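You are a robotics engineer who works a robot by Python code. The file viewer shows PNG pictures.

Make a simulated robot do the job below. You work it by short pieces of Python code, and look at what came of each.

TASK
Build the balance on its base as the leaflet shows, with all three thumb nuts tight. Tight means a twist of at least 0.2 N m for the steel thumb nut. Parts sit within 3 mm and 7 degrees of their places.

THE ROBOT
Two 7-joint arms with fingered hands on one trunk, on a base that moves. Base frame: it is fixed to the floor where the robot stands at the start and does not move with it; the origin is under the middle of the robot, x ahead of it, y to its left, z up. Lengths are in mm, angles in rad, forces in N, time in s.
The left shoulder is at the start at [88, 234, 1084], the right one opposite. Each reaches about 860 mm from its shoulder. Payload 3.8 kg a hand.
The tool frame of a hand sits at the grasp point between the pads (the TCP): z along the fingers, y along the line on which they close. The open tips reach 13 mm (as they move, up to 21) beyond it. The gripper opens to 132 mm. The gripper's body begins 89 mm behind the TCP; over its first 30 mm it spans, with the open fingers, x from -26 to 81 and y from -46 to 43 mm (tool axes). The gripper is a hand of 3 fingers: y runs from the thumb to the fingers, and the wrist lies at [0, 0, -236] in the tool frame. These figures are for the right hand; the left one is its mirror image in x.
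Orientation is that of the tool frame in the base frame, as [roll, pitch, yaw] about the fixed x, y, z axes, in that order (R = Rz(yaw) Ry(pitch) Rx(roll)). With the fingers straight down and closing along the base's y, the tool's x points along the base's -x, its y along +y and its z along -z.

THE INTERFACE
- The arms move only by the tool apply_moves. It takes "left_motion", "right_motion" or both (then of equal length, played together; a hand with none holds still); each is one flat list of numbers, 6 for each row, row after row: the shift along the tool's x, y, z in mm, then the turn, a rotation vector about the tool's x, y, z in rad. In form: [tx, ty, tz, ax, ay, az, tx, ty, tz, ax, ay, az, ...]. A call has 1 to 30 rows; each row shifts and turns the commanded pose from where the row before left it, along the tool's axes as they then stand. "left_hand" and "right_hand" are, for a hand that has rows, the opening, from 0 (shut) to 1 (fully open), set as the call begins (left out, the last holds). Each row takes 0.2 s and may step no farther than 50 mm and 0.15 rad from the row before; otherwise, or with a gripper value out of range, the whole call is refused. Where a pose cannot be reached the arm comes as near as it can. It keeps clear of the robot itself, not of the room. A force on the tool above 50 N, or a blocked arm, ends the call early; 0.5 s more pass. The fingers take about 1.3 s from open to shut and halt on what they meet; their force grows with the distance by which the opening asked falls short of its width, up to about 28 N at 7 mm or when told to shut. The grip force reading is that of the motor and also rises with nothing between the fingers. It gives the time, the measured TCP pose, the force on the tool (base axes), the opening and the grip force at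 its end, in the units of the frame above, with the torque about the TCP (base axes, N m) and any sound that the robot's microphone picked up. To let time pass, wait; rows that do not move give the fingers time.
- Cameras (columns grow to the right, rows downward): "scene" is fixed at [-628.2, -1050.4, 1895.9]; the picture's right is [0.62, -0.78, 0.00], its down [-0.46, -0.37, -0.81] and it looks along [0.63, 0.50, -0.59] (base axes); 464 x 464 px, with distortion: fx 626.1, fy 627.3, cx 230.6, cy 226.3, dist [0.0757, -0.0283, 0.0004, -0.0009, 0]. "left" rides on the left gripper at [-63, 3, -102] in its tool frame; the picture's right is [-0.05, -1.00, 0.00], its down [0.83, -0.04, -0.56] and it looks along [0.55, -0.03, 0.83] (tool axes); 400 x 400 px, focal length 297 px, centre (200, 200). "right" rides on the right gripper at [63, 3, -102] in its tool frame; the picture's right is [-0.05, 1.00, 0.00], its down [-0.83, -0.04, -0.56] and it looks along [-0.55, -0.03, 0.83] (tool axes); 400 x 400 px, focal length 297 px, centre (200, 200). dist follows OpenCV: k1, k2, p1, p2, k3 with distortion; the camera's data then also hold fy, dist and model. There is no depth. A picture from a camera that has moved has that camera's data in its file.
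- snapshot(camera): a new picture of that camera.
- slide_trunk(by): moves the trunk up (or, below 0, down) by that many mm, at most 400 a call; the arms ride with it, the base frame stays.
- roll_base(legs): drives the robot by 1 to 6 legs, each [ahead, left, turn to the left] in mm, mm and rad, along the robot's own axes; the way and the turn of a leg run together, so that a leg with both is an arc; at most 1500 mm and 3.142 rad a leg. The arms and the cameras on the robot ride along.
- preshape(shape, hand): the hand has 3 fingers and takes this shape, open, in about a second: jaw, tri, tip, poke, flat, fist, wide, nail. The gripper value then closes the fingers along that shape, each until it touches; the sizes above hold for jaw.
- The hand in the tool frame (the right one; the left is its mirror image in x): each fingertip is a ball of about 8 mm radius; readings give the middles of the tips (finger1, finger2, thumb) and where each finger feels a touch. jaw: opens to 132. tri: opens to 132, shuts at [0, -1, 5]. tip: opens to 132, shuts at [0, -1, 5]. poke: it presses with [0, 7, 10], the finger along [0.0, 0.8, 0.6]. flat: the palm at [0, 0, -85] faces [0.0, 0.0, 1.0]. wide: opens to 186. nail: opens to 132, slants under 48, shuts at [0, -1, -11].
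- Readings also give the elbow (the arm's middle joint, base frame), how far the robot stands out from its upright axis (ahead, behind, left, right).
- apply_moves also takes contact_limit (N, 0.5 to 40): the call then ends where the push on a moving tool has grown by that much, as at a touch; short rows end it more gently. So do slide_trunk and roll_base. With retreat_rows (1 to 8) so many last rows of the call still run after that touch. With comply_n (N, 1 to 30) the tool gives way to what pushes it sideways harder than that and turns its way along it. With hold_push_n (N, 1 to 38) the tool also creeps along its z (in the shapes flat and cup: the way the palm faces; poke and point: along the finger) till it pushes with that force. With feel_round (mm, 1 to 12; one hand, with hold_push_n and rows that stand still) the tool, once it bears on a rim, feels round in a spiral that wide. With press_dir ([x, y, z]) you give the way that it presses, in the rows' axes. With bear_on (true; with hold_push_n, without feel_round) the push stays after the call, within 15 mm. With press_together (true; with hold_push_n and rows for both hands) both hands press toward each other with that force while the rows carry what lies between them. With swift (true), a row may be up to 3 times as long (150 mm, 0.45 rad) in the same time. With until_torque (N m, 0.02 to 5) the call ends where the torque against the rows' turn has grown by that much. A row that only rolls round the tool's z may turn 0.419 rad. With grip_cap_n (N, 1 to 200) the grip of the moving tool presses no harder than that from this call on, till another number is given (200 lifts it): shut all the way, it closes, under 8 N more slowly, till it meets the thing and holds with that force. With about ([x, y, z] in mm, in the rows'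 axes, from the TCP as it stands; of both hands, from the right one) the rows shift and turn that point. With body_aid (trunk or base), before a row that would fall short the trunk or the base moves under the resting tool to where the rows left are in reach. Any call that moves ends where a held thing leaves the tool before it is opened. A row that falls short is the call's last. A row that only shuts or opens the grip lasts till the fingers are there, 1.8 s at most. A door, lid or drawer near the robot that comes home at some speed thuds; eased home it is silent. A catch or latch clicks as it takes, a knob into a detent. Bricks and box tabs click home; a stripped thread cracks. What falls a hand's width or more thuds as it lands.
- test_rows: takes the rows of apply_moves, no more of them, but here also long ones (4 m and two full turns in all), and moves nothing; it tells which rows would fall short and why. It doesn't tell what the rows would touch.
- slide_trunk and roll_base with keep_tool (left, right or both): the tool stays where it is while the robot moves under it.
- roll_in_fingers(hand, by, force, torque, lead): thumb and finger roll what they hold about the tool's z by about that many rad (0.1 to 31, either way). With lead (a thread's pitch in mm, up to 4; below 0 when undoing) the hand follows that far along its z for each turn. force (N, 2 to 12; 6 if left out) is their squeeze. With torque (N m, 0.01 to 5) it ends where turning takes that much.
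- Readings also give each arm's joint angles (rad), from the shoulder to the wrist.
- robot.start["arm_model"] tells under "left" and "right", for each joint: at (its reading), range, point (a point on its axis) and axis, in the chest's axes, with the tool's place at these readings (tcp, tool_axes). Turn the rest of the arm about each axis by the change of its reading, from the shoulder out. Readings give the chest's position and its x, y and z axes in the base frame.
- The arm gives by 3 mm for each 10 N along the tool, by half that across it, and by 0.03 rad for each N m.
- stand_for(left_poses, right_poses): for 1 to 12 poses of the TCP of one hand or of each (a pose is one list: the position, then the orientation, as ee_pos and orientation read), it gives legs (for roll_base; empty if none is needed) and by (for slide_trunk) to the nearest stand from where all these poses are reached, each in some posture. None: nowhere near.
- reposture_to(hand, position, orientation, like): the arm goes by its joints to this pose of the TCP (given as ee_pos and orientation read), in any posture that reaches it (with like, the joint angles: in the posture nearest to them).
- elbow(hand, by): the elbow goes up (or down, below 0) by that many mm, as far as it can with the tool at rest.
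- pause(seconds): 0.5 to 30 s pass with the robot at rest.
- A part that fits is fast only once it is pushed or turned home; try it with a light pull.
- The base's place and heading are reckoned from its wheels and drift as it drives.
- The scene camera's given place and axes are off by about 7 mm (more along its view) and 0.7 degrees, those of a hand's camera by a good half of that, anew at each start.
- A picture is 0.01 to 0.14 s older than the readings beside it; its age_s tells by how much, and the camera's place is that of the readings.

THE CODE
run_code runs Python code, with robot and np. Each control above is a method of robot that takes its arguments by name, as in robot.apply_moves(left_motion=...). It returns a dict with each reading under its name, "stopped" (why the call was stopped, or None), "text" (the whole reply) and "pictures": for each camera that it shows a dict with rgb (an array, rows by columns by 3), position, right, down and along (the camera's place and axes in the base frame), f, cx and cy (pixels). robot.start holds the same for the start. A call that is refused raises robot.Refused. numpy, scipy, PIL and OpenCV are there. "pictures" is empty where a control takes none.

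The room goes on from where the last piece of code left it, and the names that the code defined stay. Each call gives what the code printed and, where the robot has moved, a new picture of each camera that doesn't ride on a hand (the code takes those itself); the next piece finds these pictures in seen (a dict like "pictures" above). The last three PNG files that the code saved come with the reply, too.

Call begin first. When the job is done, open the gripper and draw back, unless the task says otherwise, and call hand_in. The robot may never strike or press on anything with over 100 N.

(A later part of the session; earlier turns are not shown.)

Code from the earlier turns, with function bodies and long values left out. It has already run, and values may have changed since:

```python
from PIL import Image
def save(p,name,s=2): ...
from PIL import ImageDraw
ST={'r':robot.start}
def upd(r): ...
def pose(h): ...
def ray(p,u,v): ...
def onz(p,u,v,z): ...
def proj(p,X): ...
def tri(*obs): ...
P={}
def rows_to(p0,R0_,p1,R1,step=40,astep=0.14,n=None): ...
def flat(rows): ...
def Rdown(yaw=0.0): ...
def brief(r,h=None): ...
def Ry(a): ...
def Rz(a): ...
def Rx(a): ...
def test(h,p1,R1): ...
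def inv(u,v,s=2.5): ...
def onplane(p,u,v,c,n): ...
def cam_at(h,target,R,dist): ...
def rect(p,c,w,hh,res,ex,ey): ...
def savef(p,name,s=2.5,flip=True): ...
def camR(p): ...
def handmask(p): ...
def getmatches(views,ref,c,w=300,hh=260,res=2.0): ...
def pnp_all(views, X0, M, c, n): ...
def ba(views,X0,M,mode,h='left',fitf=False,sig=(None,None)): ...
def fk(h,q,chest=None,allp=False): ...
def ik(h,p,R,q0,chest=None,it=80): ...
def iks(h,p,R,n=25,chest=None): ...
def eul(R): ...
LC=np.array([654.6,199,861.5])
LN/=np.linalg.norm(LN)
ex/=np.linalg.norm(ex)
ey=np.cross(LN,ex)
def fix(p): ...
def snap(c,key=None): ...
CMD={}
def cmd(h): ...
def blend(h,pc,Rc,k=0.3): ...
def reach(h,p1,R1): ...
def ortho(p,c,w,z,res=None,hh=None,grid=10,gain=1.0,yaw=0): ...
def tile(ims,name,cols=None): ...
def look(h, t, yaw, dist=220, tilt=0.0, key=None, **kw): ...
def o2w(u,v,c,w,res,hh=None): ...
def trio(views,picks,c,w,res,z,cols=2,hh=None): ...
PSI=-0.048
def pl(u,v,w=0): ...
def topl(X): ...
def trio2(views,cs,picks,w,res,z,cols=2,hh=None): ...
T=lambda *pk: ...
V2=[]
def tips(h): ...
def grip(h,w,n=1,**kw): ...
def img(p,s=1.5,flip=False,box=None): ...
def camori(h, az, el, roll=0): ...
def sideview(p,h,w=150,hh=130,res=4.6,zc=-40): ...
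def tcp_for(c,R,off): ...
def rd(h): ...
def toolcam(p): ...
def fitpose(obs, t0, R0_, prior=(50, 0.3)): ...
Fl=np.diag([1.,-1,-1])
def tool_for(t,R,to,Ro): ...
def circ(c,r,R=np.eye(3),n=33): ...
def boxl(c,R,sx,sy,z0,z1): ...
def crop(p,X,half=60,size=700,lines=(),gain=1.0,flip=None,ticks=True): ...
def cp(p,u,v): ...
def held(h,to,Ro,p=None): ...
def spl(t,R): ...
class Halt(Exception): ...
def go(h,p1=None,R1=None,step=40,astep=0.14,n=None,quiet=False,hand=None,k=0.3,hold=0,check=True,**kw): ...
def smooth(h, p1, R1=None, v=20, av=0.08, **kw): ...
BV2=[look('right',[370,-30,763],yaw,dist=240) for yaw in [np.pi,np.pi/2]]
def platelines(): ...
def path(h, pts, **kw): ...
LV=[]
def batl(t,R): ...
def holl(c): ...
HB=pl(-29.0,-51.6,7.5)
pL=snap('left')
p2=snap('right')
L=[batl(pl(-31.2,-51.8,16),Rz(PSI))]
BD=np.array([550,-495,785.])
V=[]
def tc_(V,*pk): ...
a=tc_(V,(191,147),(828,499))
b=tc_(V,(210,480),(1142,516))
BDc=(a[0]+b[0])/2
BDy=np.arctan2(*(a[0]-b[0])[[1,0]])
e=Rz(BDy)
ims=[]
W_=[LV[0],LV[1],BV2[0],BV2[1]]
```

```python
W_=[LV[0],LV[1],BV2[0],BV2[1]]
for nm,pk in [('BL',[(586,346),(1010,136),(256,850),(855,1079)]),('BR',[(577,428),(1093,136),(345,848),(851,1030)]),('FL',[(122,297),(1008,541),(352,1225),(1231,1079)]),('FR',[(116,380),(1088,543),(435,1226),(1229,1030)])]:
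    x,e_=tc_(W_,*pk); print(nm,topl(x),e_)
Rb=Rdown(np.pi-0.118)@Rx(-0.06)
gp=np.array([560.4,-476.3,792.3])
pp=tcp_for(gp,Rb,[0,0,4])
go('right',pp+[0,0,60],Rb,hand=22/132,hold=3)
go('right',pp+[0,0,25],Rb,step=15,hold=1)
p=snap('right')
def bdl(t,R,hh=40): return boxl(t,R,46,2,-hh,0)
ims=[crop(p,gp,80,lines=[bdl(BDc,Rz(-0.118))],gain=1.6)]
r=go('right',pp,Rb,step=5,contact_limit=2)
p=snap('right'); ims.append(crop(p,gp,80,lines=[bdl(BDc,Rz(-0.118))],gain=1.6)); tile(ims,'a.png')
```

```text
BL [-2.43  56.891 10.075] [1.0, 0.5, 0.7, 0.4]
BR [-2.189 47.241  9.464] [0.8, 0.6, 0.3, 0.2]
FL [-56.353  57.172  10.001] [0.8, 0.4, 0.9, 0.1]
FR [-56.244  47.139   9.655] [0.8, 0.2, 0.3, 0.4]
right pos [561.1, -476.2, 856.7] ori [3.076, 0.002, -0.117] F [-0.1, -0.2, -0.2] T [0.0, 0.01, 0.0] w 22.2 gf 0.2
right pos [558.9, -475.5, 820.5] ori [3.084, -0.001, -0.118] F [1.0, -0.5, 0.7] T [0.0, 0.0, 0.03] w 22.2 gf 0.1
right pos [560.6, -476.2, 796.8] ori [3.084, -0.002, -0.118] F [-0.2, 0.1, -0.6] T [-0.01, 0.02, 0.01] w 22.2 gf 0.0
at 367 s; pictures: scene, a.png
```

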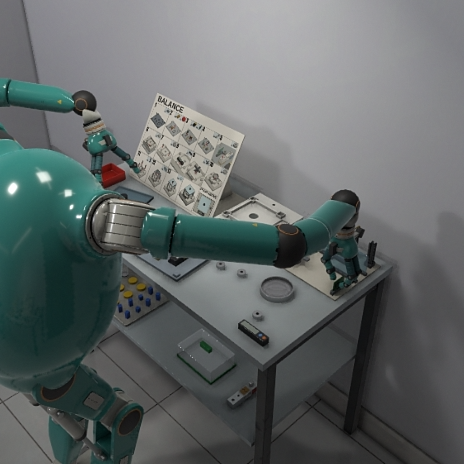

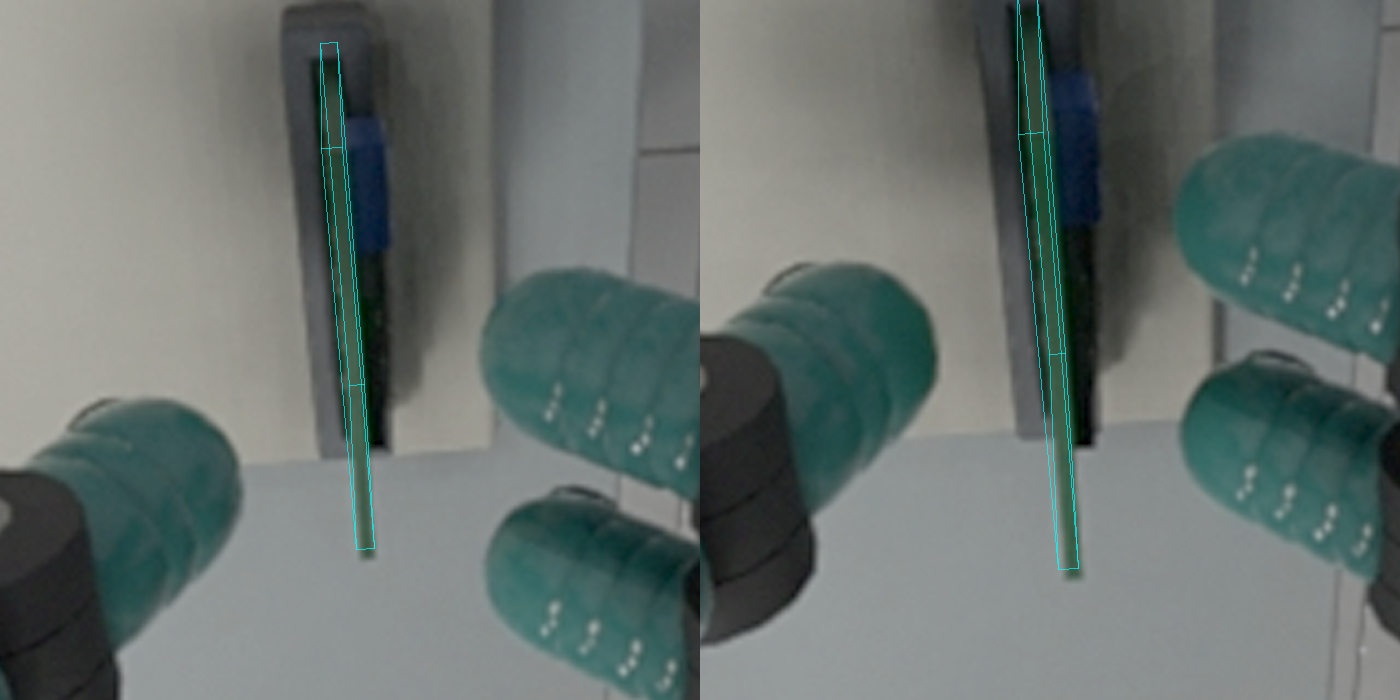

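```python
SL=pl(-29.3,52.1,9.8)
r=grip('right',0,n=3,grip_cap_n=10); rd('right')
p=snap('right'); q=toolcam(p); ims=[crop(q,[0,0,15],90,gain=1.6)]
r=go('right',cmd('right')[0]+[0,0,28],step=4,hold=1,contact_limit=8); rd('right')
p=snap('right','held'); q=toolcam(p); ims.append(crop(q,[0,0,15],90,gain=1.6)); tile(ims,'a.png')
```

```text
tips [[12.2, 7.8, 5.5], [-12.2, 9.4, 5.4], [0.5, -7.3, 3.8]] touch [[12.1, 2.7, 3.8], [-10.3, 4.0, 8.0], [0.2, -0.3, 3.2]] w 0.1 gf 10.0 F [0.2, 1.0, -0.6] T [-0.01, 0.04, -0.01] pos [560.5, -475.8, 796.3]
right pos [561.3, -475.8, 823.4] ori [3.084, -0.002, -0.118] F [-0.6, 0.3, 0.3] T [-0.03, -0.01, -0.02] w 0.1 gf 10.1
tips [[12.2, 7.8, 5.5], [-11.4, 8.3, 4.9], [-0.1, -5.9, 4.5]] touch [[11.2, 2.2, 4.4], [-10.4, 2.6, 7.2], [-0.3, -0.4, 5.6]] w 0.1 gf 10.1 F [-0.6, 0.3, 0.3] T [-0.03, -0.01, -0.02] pos [561.3, -475.8, 823.4]
at 370 s; pictures: scene, a.png
```

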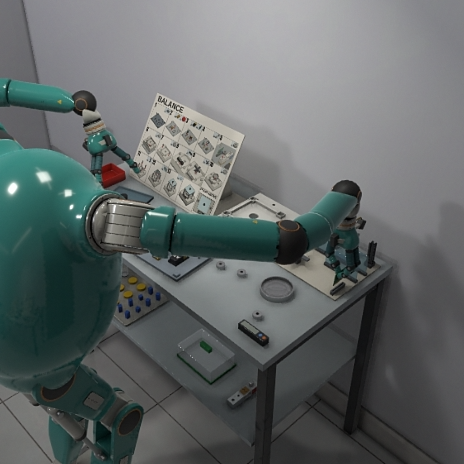

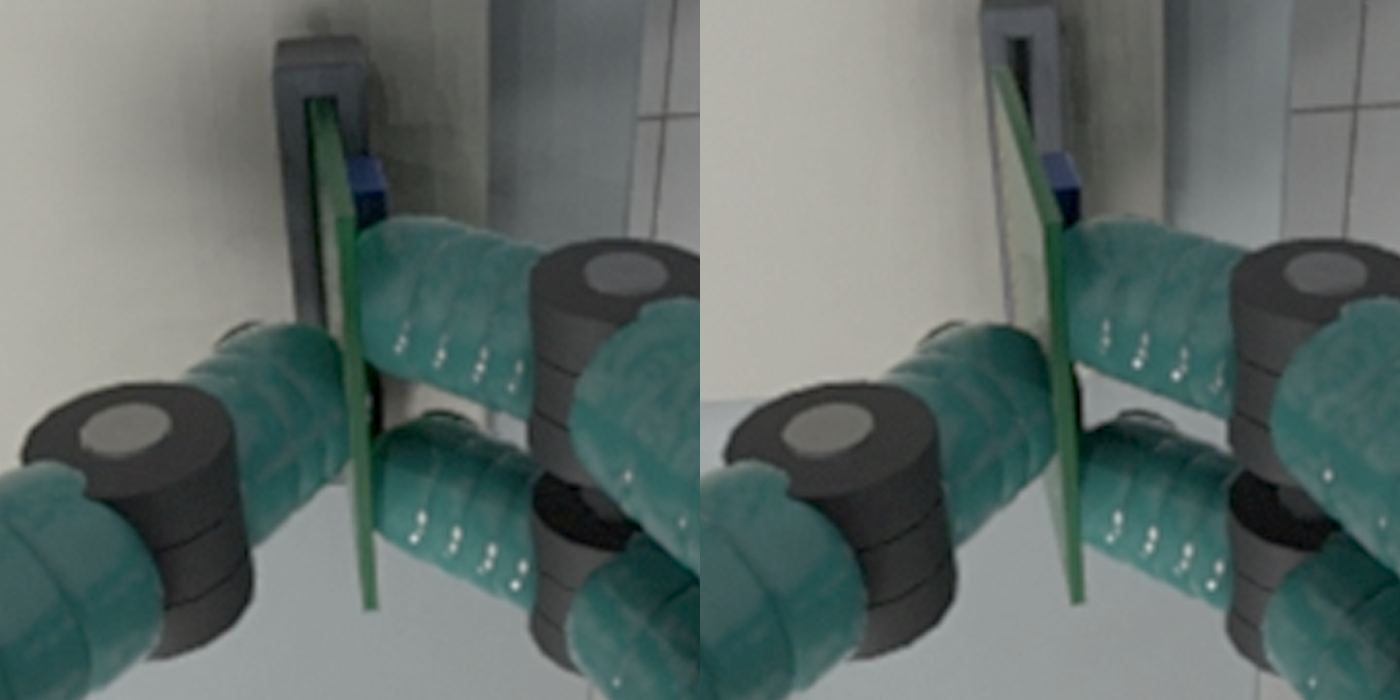

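```python
pk=[((23,0,0),1054,222),((-23,0,0),1077,603),((23,0,-40),1002,68)]
to,Ro=fitpose([(q,m,*cp(q,u,v)) for m,u,v in pk],np.array([0,1,-1.]),Fl,prior=(np.array([50,50,0.5]),np.array([5,0.02,5])))
pp,Rt=tool_for(SL+[0,0,40+12],Rz(PSI),to,Ro); print(pp,eul(Rt))
smooth('right',[555,-470,880],v=20)
smooth('right',[400,-100,880],Rt,v=35,av=0.12)
smooth('right',[pp[0],pp[1],860],Rt,v=25)
go('right',pp,Rt,step=12,hold=2); rd('right')
p=snap('right'); t,R_=held('right',to,Ro,p); print(topl(t))
def sll(c): return boxl(c,Rz(PSI),54,10,-9.8,0)[:2]+boxl(c,Rz(PSI),49,4.5,0,0)[:1]
R=camori('left',-np.pi/2+0.25,0.25,0); pl_=cam_at('left',SL+[0,0,15],R,250); print(pl_)
go('left',pl_+[0,20,30],R); go('left',pl_,R,hold=2)
pL=snap('left')
tile([crop(p,SL+[5,0,15],90,gain=1.6,lines=[sll(SL),bdl(t,R_)]),crop(pL,SL+[0,0,15],55,gain=1.6,lines=[sll(SL),bdl(t,R_)])],'a.png')
```

```text
fit [ 0.233  2.237 -1.949  0.17   0.046  0.009] res [ 0.  -0.1 -0.1 -0.8  0.1  0.8]
[380.073  46.833 822.513] [2.9712313603195235, 0.046941619415014735, -0.042869650943244686]
right pos [554.8, -469.7, 879.5] ori [3.084, -0.002, -0.118] F [-0.4, -0.6, -0.1] T [0.01, 0.0, -0.02] w 0.1 gf 10.5
right pos [399.5, -99.0, 880.5] ori [2.975, 0.055, -0.04] F [0.2, -0.7, -0.5] T [0.01, 0.04, -0.02] w 0.1 gf 10.2
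right pos [380.8, 47.2, 859.7] ori [2.968, 0.044, -0.043] F [-0.3, -0.3, -0.3] T [0.0, -0.02, 0.0] w 0.1 gf 9.9
right pos [380.6, 47.4, 822.4] ori [2.971, 0.041, -0.042] F [-0.2, -0.2, 0.2] T [0.02, 0.01, 0.03] w 0.1 gf 10.3
tips [[12.5, 6.8, 4.9], [-11.4, 8.3, 4.9], [-0.1, -5.9, 4.5]] touch [[11.3, 2.6, 4.1], [-11.8, 3.3, 6.0], [-0.7, 0.0, 4.9]] w 0.1 gf 10.3 F [-0.2, -0.2, 0.2] T [0.02, 0.01, 0.03] pos [380.6, 47.4, 822.4]
[-28.391  51.695  61.865]
[345.067 167.095 815.919]
left pos [344.0, 188.1, 845.5] ori [-3.14, -0.733, -1.329] F [0.0, 0.0, -0.6] T [0.02, 0.0, 0.01] w 132.1 gf 0.1
left pos [346.2, 167.4, 815.5] ori [-3.139, -0.733, -1.323] F [-0.1, 0.0, 0.0] T [0.02, -0.01, 0.01] w 132.1 gf 0.1
at 381 s; pictures: scene, a.png
```

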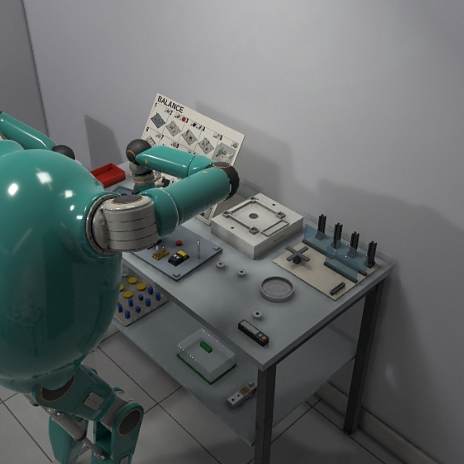

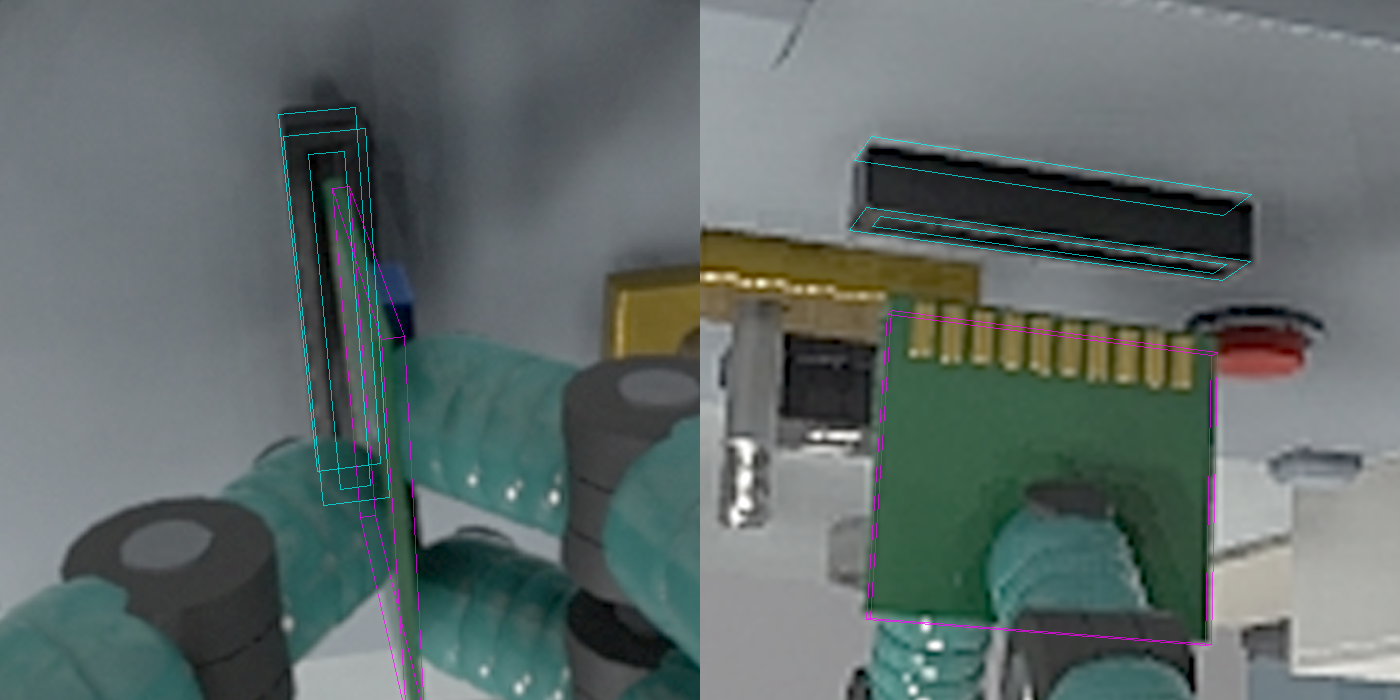

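```python
r=go('right',cmd('right')[0]+[-0.3,0,-22],step=2.5,contact_limit=4); rd('right')
p=snap('right'); pL=snap('left'); t,R_=held('right',to,Ro,p); print(topl(t))
tile([crop(p,SL+[5,0,15],90,gain=1.6),crop(pL,SL+[0,0,15],55,gain=1.6)],'a.png')
```

```text
right pos [380.4, 46.6, 804.5] ori [2.972, 0.043, -0.041] F [0.1, -0.7, 0.8] T [-0.03, 0.03, -0.02] w 0.1 gf 9.8
STOPPED: stopped in row 9 (right hand): the force on the tool changed by as much as was asked; the commanded pose now lies on the row's line, as far along as the tool got
['heard: snap']
tips [[12.1, 8.3, 5.0], [-11.4, 8.3, 4.9], [-0.1, -5.9, 4.5]] touch [[11.3, 1.4, 4.1], [-11.7, 3.5, 6.6], [0.2, 0.4, 4.8]] w 0.1 gf 9.8 F [0.1, -0.7, 0.8] T [-0.03, 0.03, -0.02] pos [380.4, 46.6, 804.5]
  > heard: snap
  > stopped in row 9 (right hand): the force on the tool changed by as much as was asked; the commanded pose now lies on the row's line, as far along as the tool got
[-29.076  52.155  44.308]
at 384 s; pictures: scene, a.png
```

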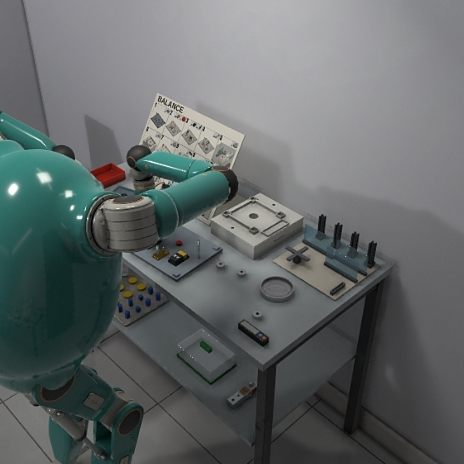

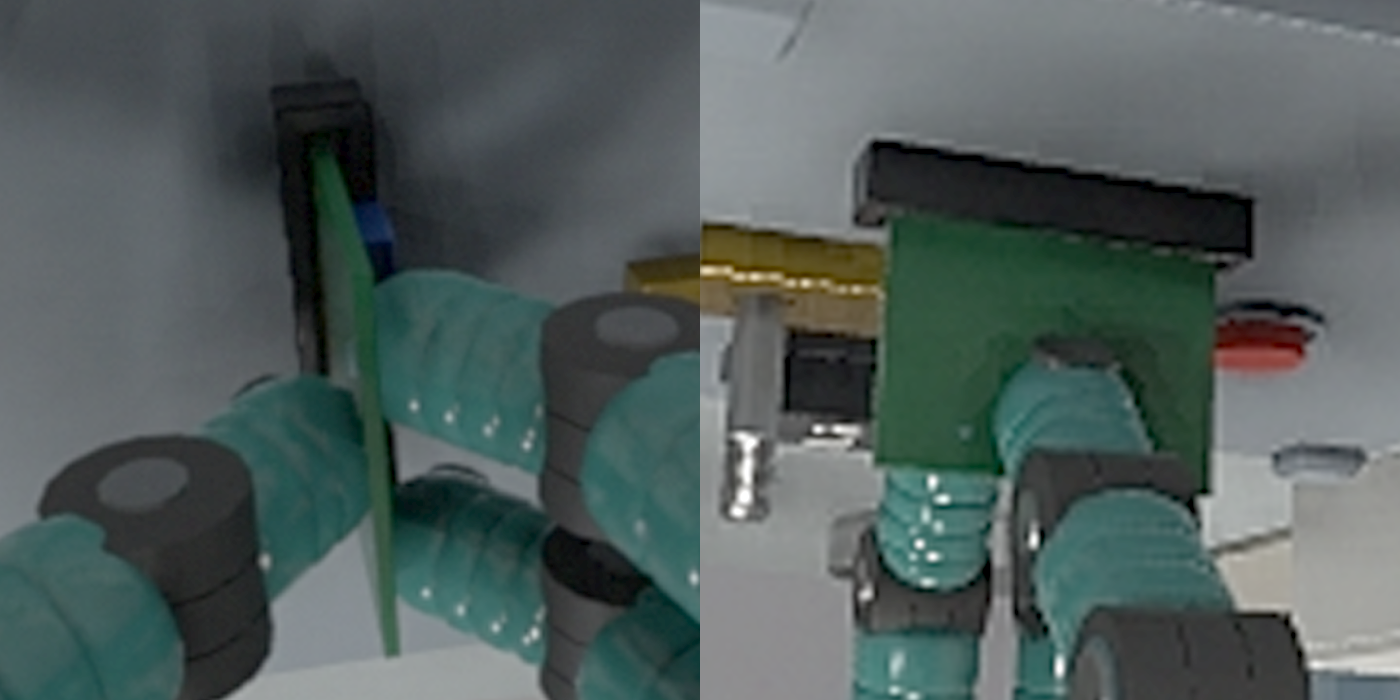

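```python
r=go('right',cmd('right')[0]+[0,0,-5],step=1,contact_limit=7); rd('right')
pL=snap('left'); ims=[crop(pL,SL+[0,0,15],55,gain=1.6)]
r=go('right',cmd('right')[0]+[0,0,3],step=0.75,contact_limit=2.5,hold=1); rd('right')
pL=snap('left'); ims.append(crop(pL,SL+[0,0,15],55,gain=1.6)); tile(ims,'a.png')
```

```text
right pos [380.5, 46.5, 804.4] ori [2.971, 0.041, -0.043] F [-0.4, -1.0, 1.9] T [0.02, 0.03, 0.01] w 0.1 gf 9.6
STOPPED: stopped in row 5 (right hand): the force on the tool changed by as much as was asked; the commanded pose now lies on the row's line, as far along as the tool got
tips [[12.1, 8.3, 5.0], [-11.4, 8.3, 4.9], [-0.1, -5.9, 4.5]] touch [[11.3, 2.2, 3.9], [-11.7, 2.5, 6.8], [0.4, -0.2, 4.7]] w 0.1 gf 9.6 F [-0.4, -1.0, 1.9] T [0.02, 0.03, 0.01] pos [380.5, 46.5, 804.4]
  > stopped in row 5 (right hand): the force on the tool changed by as much as was asked; the commanded pose now lies on the row's line, as far along as the tool got
right pos [380.5, 46.1, 804.8] ori [2.971, 0.043, -0.042] F [-0.5, -0.5, -0.9] T [0.0, 0.01, 0.02] w 0.1 gf 10.7
STOPPED: stopped in row 5 (right hand): the force on the tool changed by as much as was asked; the commanded pose now lies on the row's line, as far along as the tool got
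tips [[11.1, 6.9, 5.2], [-11.4, 8.3, 4.9], [-0.3, -6.3, 4.3]] touch [[11.0, 1.8, 3.4], [-11.1, 3.4, 5.7], [0.2, 0.9, 5.5]] w 0.1 gf 10.7 F [-0.5, -0.5, -0.9] T [0.0, 0.01, 0.02] pos [380.5, 46.1, 804.8]
  > stopped in row 5 (right hand): the force on the tool changed by as much as was asked; the commanded pose now lies on the row's line, as far along as the tool got
at 387 s; pictures: scene, a.png
```

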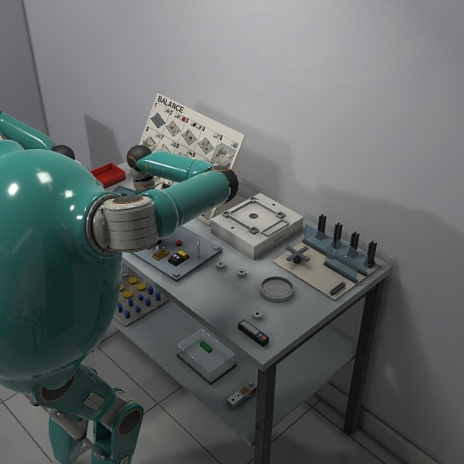

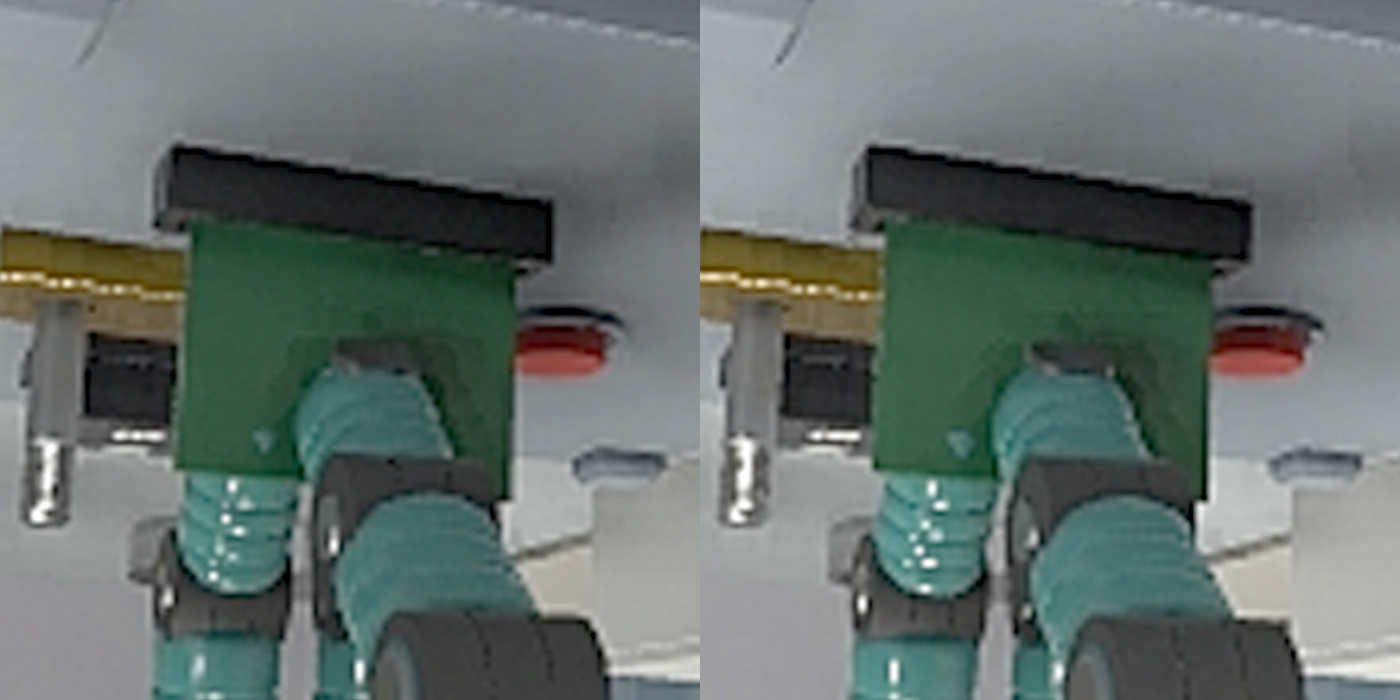

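```python
r=grip('right',22,n=2)
go('right',cmd('right')[0]+[0,0,70],step=12)
pL=snap('left'); ims=[crop(pL,SL+[0,0,15],55,gain=1.6)]
go('right',[400,-200,900],Rdown(np.pi))
go('left',[380,260,930],camori('left',-np.pi/2,0.8,0))
go('left',[480,420,930],Rdown(np.pi-0.12))
LCp=np.array([700,450,770.])
for yaw,tilt,dist in [(np.pi-0.12,0,260),(np.pi-0.5,0,260),(np.pi/2+0.3,0,260),(np.pi-0.12,0.4,260)]:
    R=Rdown(yaw)@Ry(-tilt); pp=cam_at('left',LCp,R,dist); print(pp,reach('left',pp,R))
print(tri((P['a'],*inv(438,290)),(P['b'],*inv(349,162))))
tile(ims,'a.png')
```

```text
right pos [379.8, 46.2, 875.9] ori [2.971, 0.043, -0.042] F [-0.2, -1.1, 0.5] T [0.0, -0.03, 0.01] w 21.6 gf 0.1
right pos [400.9, -199.2, 898.7] ori [-3.14, -0.002, -0.001] F [1.1, 0.0, -0.1] T [0.0, -0.02, -0.03] w 21.6 gf 0.0
left pos [378.3, 260.3, 930.5] ori [3.138, -0.182, -1.568] F [0.4, 0.6, -0.2] T [0.03, -0.01, 0.01] w 132.1 gf 0.2
left pos [480.1, 419.7, 929.4] ori [3.135, -0.003, -0.117] F [0.6, -0.1, -0.2] T [0.01, -0.01, 0.01] w 132.1 gf 0.0
[618.908 455.519 884.242] (True, 'every row is in reach')
[626.74  485.205 884.242] (True, 'every row is in reach')
[671.973 526.295 884.242] (False, 'left hand would fall short: row 1 (row 1: the arm is stretched; short by 55.0 mm and 0.279 rad; no clear posture reaches the last pose from here; it does with the base 100.0 mm ahead and 0.0 to the left and the trunk moved by -150.0; it does with the tool turned by [0.157, -0.506, 0.0] rad about the base axes; with body_aid the robot looks for a place from which the rows are in reach)')
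[669.437 449.427 906.833] (False, 'left hand would fall short: row 1 (row 1: the arm is stretched; short by 78.0 mm and 0.157 rad; no clear posture reaches the last pose from here; it does with the base 200.0 mm ahead and 0.0 to the left; with body_aid the robot looks for a place from which the rows are in reach)')
(array([779.818, 422.3  , 769.542]), [1.8, 1.8])
at 396 s; pictures: scene, a.png
```

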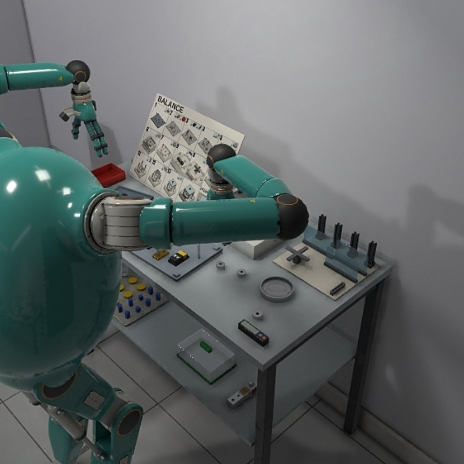

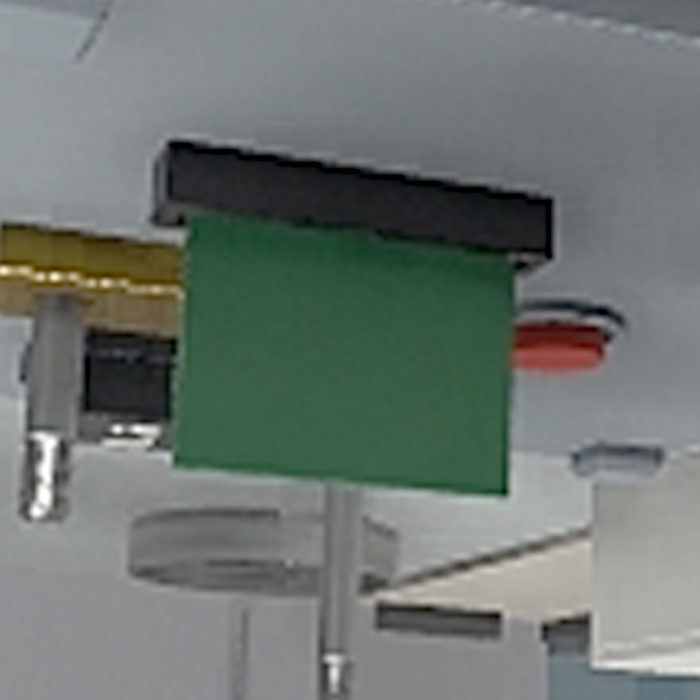

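```python
LCp=np.array([735,430,770.])
V=[]
for yaw,tilt,dist in [(np.pi-0.2,-0.3,270),(np.pi-0.75,-0.35,260)]:
    R=Rdown(yaw)@Ry(-tilt); pp=cam_at('left',LCp,R,dist); print(pp,reach('left',pp,R),pp+R[:,1]*84,(pp+R[:,1]*84-LC)@LN)
```

```text
[617.417 449.238 861.459] (True, 'every row is in reach') [600.729 366.912 861.459] 64.41906775272011
[647.665 505.583 849.483] (True, 'every row is in reach') [590.407 444.121 849.483] 75.64775879721473
at 396 s; pictures: scene
```

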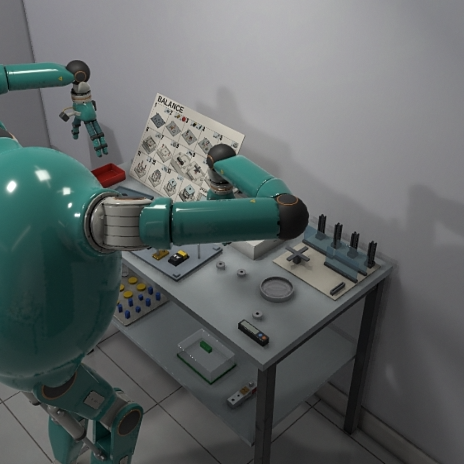

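```python
V=[]
for yaw,tilt,dist in [(np.pi-0.2,-0.3,270),(np.pi-0.75,-0.35,260)]:
    V.append(look('left',LCp,yaw,dist=dist,tilt=tilt))
tile([img(p,1.75,True) for p in V],'a.png')
tile([crop(p,LCp,70,gain=1.3) for p in V],'b.png')
print(ST['r']['left_joint angles'])
```

```text
[1.478, 0.997, -1.164, 0.3, -1.199, 1.302, 0.363]
at 399 s; pictures: scene, a.png, b.png
```

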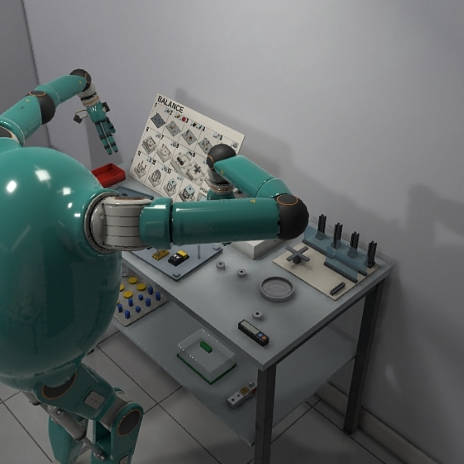

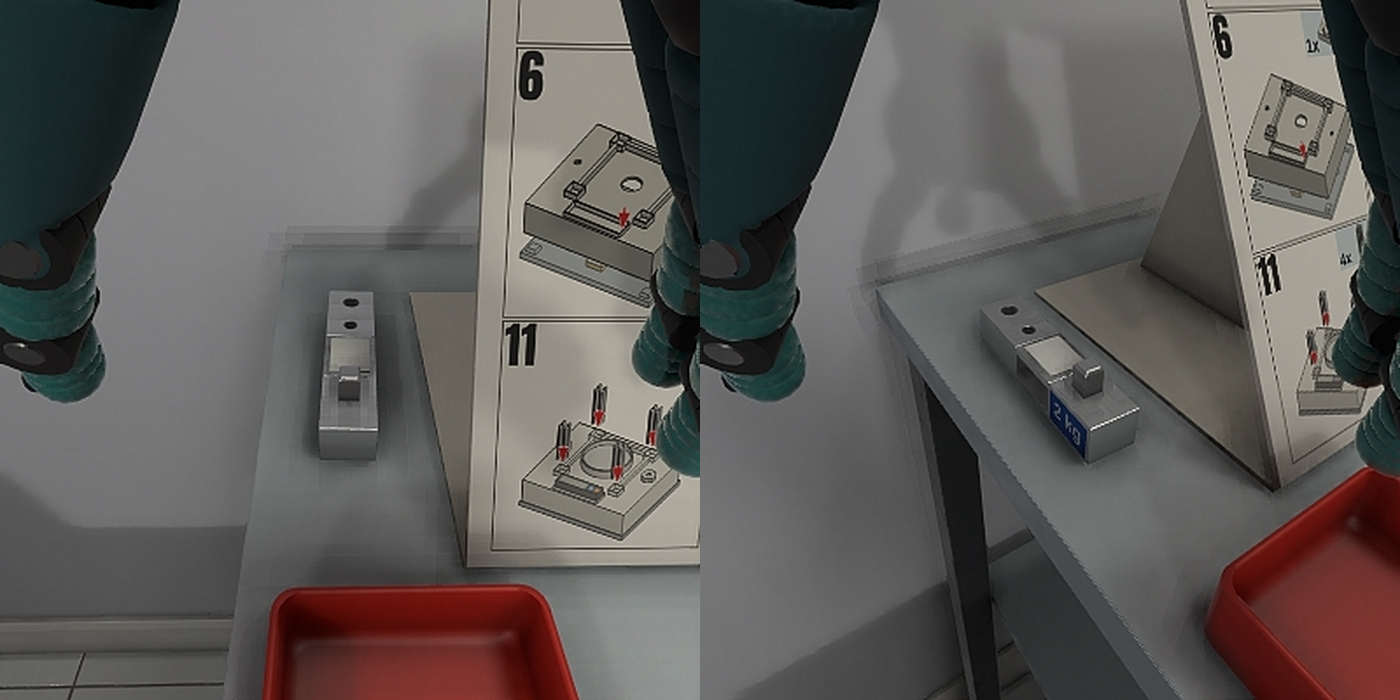

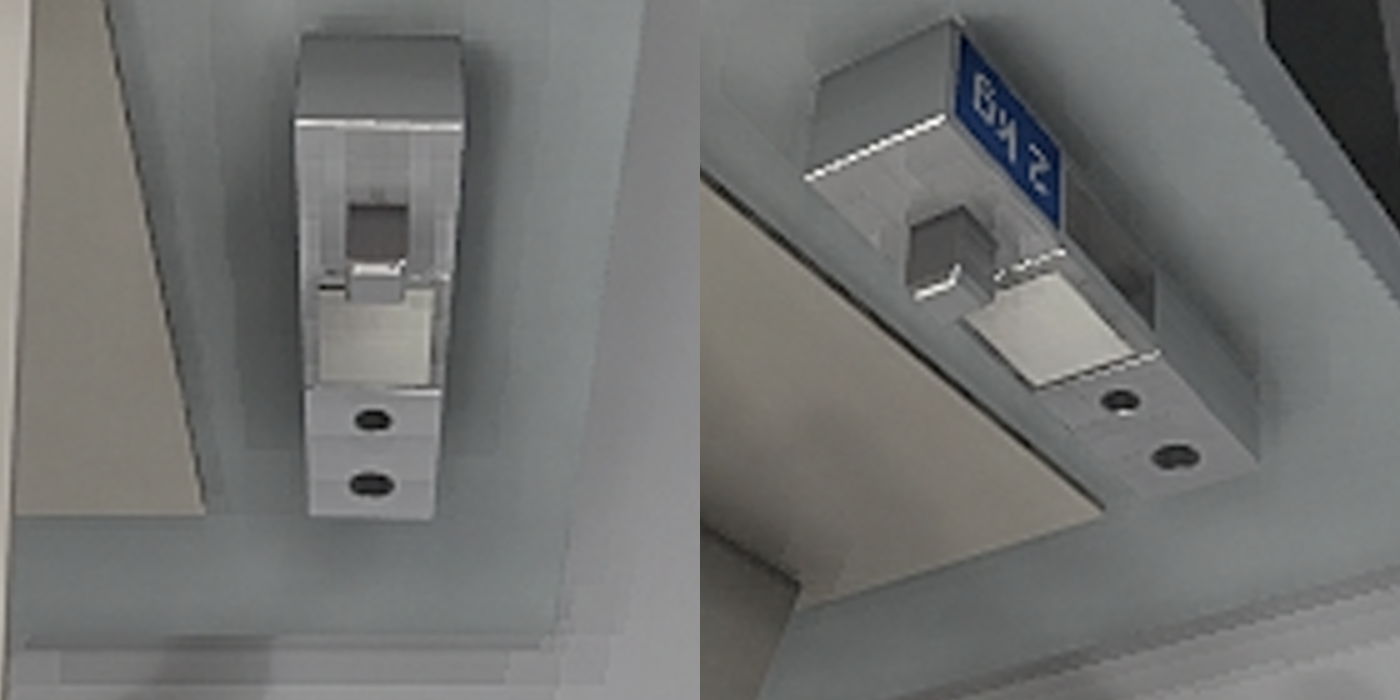

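```python
for nm,pk in [('big',[(372,485),(1175,457)]),('small',[(372,420),(1120,401)]),('near top R',[(296,122),(805,181)]),('near top L',[(465,126),(947,117)]),('far top L',[(436,520),(1258,463)]),('near bot L',[(461,38),(955,17)]),('peg top',[(376,285),(953,300)]),('foot',[(206,514),(1104,511)]),('midL1',[(452,285),(1066,253)]),('midL2',[(442,393),(1159,353)])]:
    print(nm,*tc_(V,*pk))
iv=lambda u,v:(400-(u%700)/1.75,400-v/1.75)
print('leaf corner',tri((V[0],*iv(467,566)),(V[1],*iv(1277,490))))
print('leaf edge',onplane(V[0],*iv(487,5),LC,LN),onplane(V[1],*iv(1190,5),LC,LN))
print('table corner',tri((V[0],*iv(288,250)),(V[1],*iv(877,291))))
print('tray',tri((V[0],*iv(278,595)),(V[1],*iv(1226,570))))
print('prop',onz(V[1],*iv(1143,264),753),onz(V[1],*iv(1243,328),753))
```

```text
big [775.018 428.278 772.129] [0.5, 0.5]
small [753.9   431.456 771.672] [0.4, 0.4]
near top R [677.031 431.285 772.104] [0.2, 0.2]
near top L [681.487 456.832 771.572] [0.5, 0.5]
far top L [786.031 440.118 773.55 ] [1.2, 1.2]
near bot L [681.476 456.717 750.157] [0.6, 0.6]
peg top [701.364 440.245 784.758] [0.4, 0.4]
foot [808.397 383.969 753.306] [0.9, 0.9]
midL1 [715.231 451.194 772.829] [1.0, 1.0]
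midL2 [746.806 445.839 771.708] [0.7, 0.7]
leaf corner (array([620.411, 406.29 , 752.614]), [0.9, 0.9])
leaf edge [715.61  396.255 923.831] [710.185 393.786 915.03 ]
table corner (array([882.814, 460.151, 748.552]), [1.8, 1.8])
tray (array([604.854, 476.409, 785.877]), [0.6, 0.6])
prop [789.733 298.395 753.   ] [696.847 313.67  753.   ]
at 399 s; pictures: none, as the robot has not moved
```

```python
def capsule(a,b,r,n=6): return [(np.array(a,float)+(np.array(b,float)-a)*f,r) for f in np.linspace(0,1,n)]
def handmodel(h,w,shape='jaw'):
    S=[]; s=1 if h=='right' else -1; t=w/2+8
    k1=np.interp(w,[0,26,60,132],[25,37,50,70]); k2=np.interp(w,[0,26,60,132],[41,51,58,66])
    k1t=np.interp(w,[0,26,60,132],[16,30,48,70])
    if shape=='nail': pts=[(t,-11),(t+24,-14),(np.interp(w,[10,36],[58,65]),-47),(32,-92)]; ptt=pts
    else: pts=[(t,5),(k1,-6),(k2,-40),(32,-92)]; ptt=[(t,4),(k1t,-12),(k2+1,-41),(30,-92)]
    for x,sg,pp_ in [(12,1,pts),(-12,1,pts),(0,-1,ptt)]:
        for i in range(3): S+=capsule([x,sg*pp_[i][0],pp_[i][1]],[x,sg*pp_[i+1][0],pp_[i+1][1]],[9,10,11][i])
    for z in [-100,-115,-130]:
        for x in [-13,13]:
            for y in [-31,-10,10,31]: S.append((np.array([x,y,z],float),15))
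    S+=capsule([0,0,-150],[0,0,-240],44,8)
    S+=capsule([s*30,0,-125],[s*64,3,-112],22,4)
    return np.array([a for a,b in S]),np.array([b for a,b in S])
def boxdist(X,c,R,half):
    d=np.abs((X-c)@R)-half; return np.linalg.norm(np.maximum(d,0),axis=1)+np.minimum(d.max(1),0)
lc0=np.array([620.4,406.3,752.0]); lc0=lc0-((lc0-LC)@LN)*LN
LEAF=(lc0+ex*213+ey*152-LN*4,np.stack([ex,ey,LN],1),np.array([214,152,4.]))
def clear(h,p,R,w,box,shape='jaw'):
    X,r=handmodel(h,w,shape); X=X@R.T+p; d=boxdist(X,*box)-r; i=d.argmin(); return round(float(d[i]),1),(R.T@(X[i]-p)).round()
LCc=np.array([731.2,435.5,772]); LCy=-0.163
for tilt in [0.25,0.35,0.5]:
  for lean in [0.12,0.2]:
    R=Rz(LCy)@Rx(-lean)@Ry(-tilt)@Rdown(np.pi)
    pp=tcp_for([731.2,435.5,763.5],R,[0,0,4.6])
    print(tilt,lean,[clear('left',pp+[0,0,dz],R,36,LEAF) for dz in [0,20]],clear('left',pp+[0,40,35],R,36,LEAF),robot.stand_for(left_poses=[list(pp)+eul(R)])['text'])
```

```text
0.25 0.12 [(8.4, array([-12.,  36., -82.])), (2.0, array([-12.,  40., -71.]))] (26.7, array([-12.,  53., -40.])) legs: [[150.0, 150.0, 0.0]]
by: 0.0
0.25 0.2 [(12.3, array([-12.,  40., -71.])), (5.5, array([-12.,  45., -61.]))] (29.6, array([-12.,  53., -40.])) legs: [[150.0, 150.0, 0.0]]
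by: -100.0
0.35 0.12 [(5.5, array([-12.,  40., -71.])), (0.3, array([-12.,  45., -61.]))] (25.7, array([-12.,  53., -40.])) legs: [[150.0, 75.0, 0.0]]
by: 0.0
0.35 0.2 [(9.3, array([-12.,  40., -71.])), (2.7, array([-12.,  45., -61.]))] (28.6, array([-12.,  53., -40.])) legs: [[150.0, 150.0, 0.0]]
by: 0.0
0.5 0.12 [(1.8, array([-12.,  40., -71.])), (-3.4, array([-12.,  45., -61.]))] (24.6, array([-12.,  53., -40.])) legs: [[75.0, 75.0, 0.0]]
by: -100.0
0.5 0.2 [(6.1, array([-12.,  40., -71.])), (-0.2, array([-12.,  45., -61.]))] (27.4, array([-12.,  53., -40.])) legs: [[75.0, 75.0, 0.0]]
by: -100.0
at 399 s; pictures: scene
```

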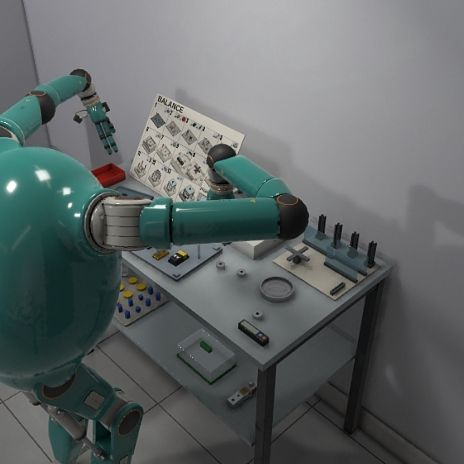

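```python
go('left',[540,480,990],Rdown(np.pi-0.2)@Ry(0.2))
go('right',[430,-230,1000],Rdown(np.pi))
r=upd(robot.slide_trunk(by=-110)); CMD.clear(); print(r['text'])
for xg in [731.2,765]:
 for tilt in [0.25,0.35,0.5]:
  for lean in [0.15]:
    R=Rz(LCy)@Rx(-lean)@Ry(-tilt)@Rdown(np.pi)
    pp=tcp_for([xg,435.5-(xg-731.2)*0.163,763.5],R,[0,0,4.6])
    print(xg,tilt,lean,[clear('left',pp+[0,0,dz],R,36,LEAF) for dz in [0,20]],reach('left',pp,R)[1][:120],'|',reach('left',pp+[0,35,25],R)[1][:100])
```

```text
left pos [540.6, 479.8, 988.3] ori [-3.138, -0.204, -0.2] F [-0.1, -1.0, 1.2] T [-0.01, 0.03, -0.02] w 132.1 gf 0.1
right pos [430.5, -230.1, 1001.6] ori [-3.141, -0.003, 0.0] F [0.1, -0.9, 0.2] T [-0.01, 0.05, 0.0] w 21.6 gf 0.1
clock: 404.0
left_ee_pos: [540.7, 479.7, 880.1]
left_orientation: [3.141, -0.195, -0.201]
left_force: [0.6, 0.4, 0.2]
left_torque: [0.01, 0.02, -0.05]
left_grip_width: 132.1
left_grip_force: 0.0
left_shape: jaw
left_fingertips: [[-11.3, 74.2, 4.9], [11.3, 73.8, 4.4], [-0.5, -74.9, 3.5]]
left_joint angles: [1.333, 1.723, -0.639, 1.557, -1.435, 1.492, 1.635]
left_elbow: [203.3, 537.1, 1074.0]
right_ee_pos: [429.1, -229.2, 890.5]
right_orientation: [-3.139, -0.002, 0.0]
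right_force: [-0.7, 0.5, -0.8]
right_torque: [-0.01, 0.01, 0.02]
right_grip_width: 21.6
right_grip_force: 0.0
right_shape: jaw
right_fingertips: [[11.7, 19.7, 5.1], [-12.1, 18.9, 5.3], [0.2, -20.4, 4.1]]
right_joint angles: [1.581, 1.309, -0.585, 2.143, -1.396, 1.923, -0.346]
right_elbow: [306.6, -479.5, 1018.7]
trunk travel left (down, up): [-328.0, 153.0]
robot x, y, heading: [-2.7, 0.3, -0.006]
stands out: [569.0, 283.0, 601.0, 554.0]
chest position: [49.4, -0.6, 1028.0]
chest axes: [[0.86, 0.0, -0.5103], [0.0, 1.0, 0.0001], [0.5103, -0.0001, 0.86]]
731.2 0.25 0.15 [(10.1, array([-12.,  40., -71.])), (3.9, array([-12.,  40., -71.]))] left hand would fall short: row 1 (row 1: the arm is stretched; short by 9.0 mm and 0.0 rad; the last pose is in reach w | left hand would fall short: row 1 (row 1: the arm is stretched; short by 24.0 mm and 0.017 rad; no c
731.2 0.35 0.15 [(6.8, array([-12.,  40., -71.])), (0.9, array([-12.,  45., -61.]))] every row is in reach | every row is in reach
731.2 0.5 0.15 [(3.3, array([-12.,  40., -71.])), (-2.4, array([-12.,  45., -61.]))] every row is in reach | every row is in reach
765 0.25 0.15 [(16.2, array([ -13.,   31., -130.])), (14.0, array([ -13.,   31., -115.]))] left hand would fall short: row 1 (row 1: the arm is stretched; short by 46.0 mm and 0.035 rad; no clear posture reaches | left hand would fall short: row 1 (row 1: the arm is stretched; short by 58.0 mm and 0.035 rad; no c
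765 0.35 0.15 [(14.4, array([ -13.,   31., -115.])), (12.6, array([ -13.,   31., -100.]))] left hand would fall short: row 1 (row 1: the arm is stretched; short by 22.0 mm and 0.017 rad; the last pose is in reac | left hand would fall short: row 1 (row 1: the arm is stretched; short by 37.0 mm and 0.035 rad; no c
765 0.5 0.15 [(12.3, array([ -13.,   31., -115.])), (10.1, array([ -13.,   31., -100.]))] every row is in reach | every row is in reach
at 404 s; pictures: scene
```

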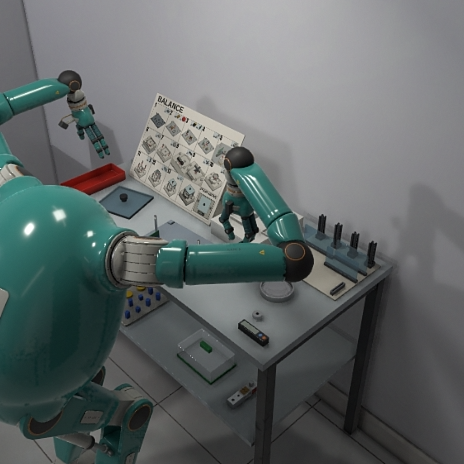

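```python
S=snap('scene'); save(S,'s.png',3)
go('right',[400,-230,900],Rdown(np.pi)@Ry(-0.15))
p=snap('right'); 
go('right',[400,-330,900],Rdown(np.pi-0.5)@Ry(-0.15))
p2=snap('right'); tile([img(p,1.75),img(p2,1.75)],'a.png')
```

```text
right pos [400.7, -229.8, 899.3] ori [3.138, 0.147, -0.001] F [0.8, -0.3, -0.5] T [0.0, 0.01, 0.0] w 21.6 gf 0.0
right pos [400.4, -331.4, 900.6] ori [3.141, 0.154, -0.5] F [0.6, 0.0, 0.8] T [-0.01, 0.0, 0.0] w 21.6 gf 0.1
at 406 s; pictures: scene, s.png, a.png
```

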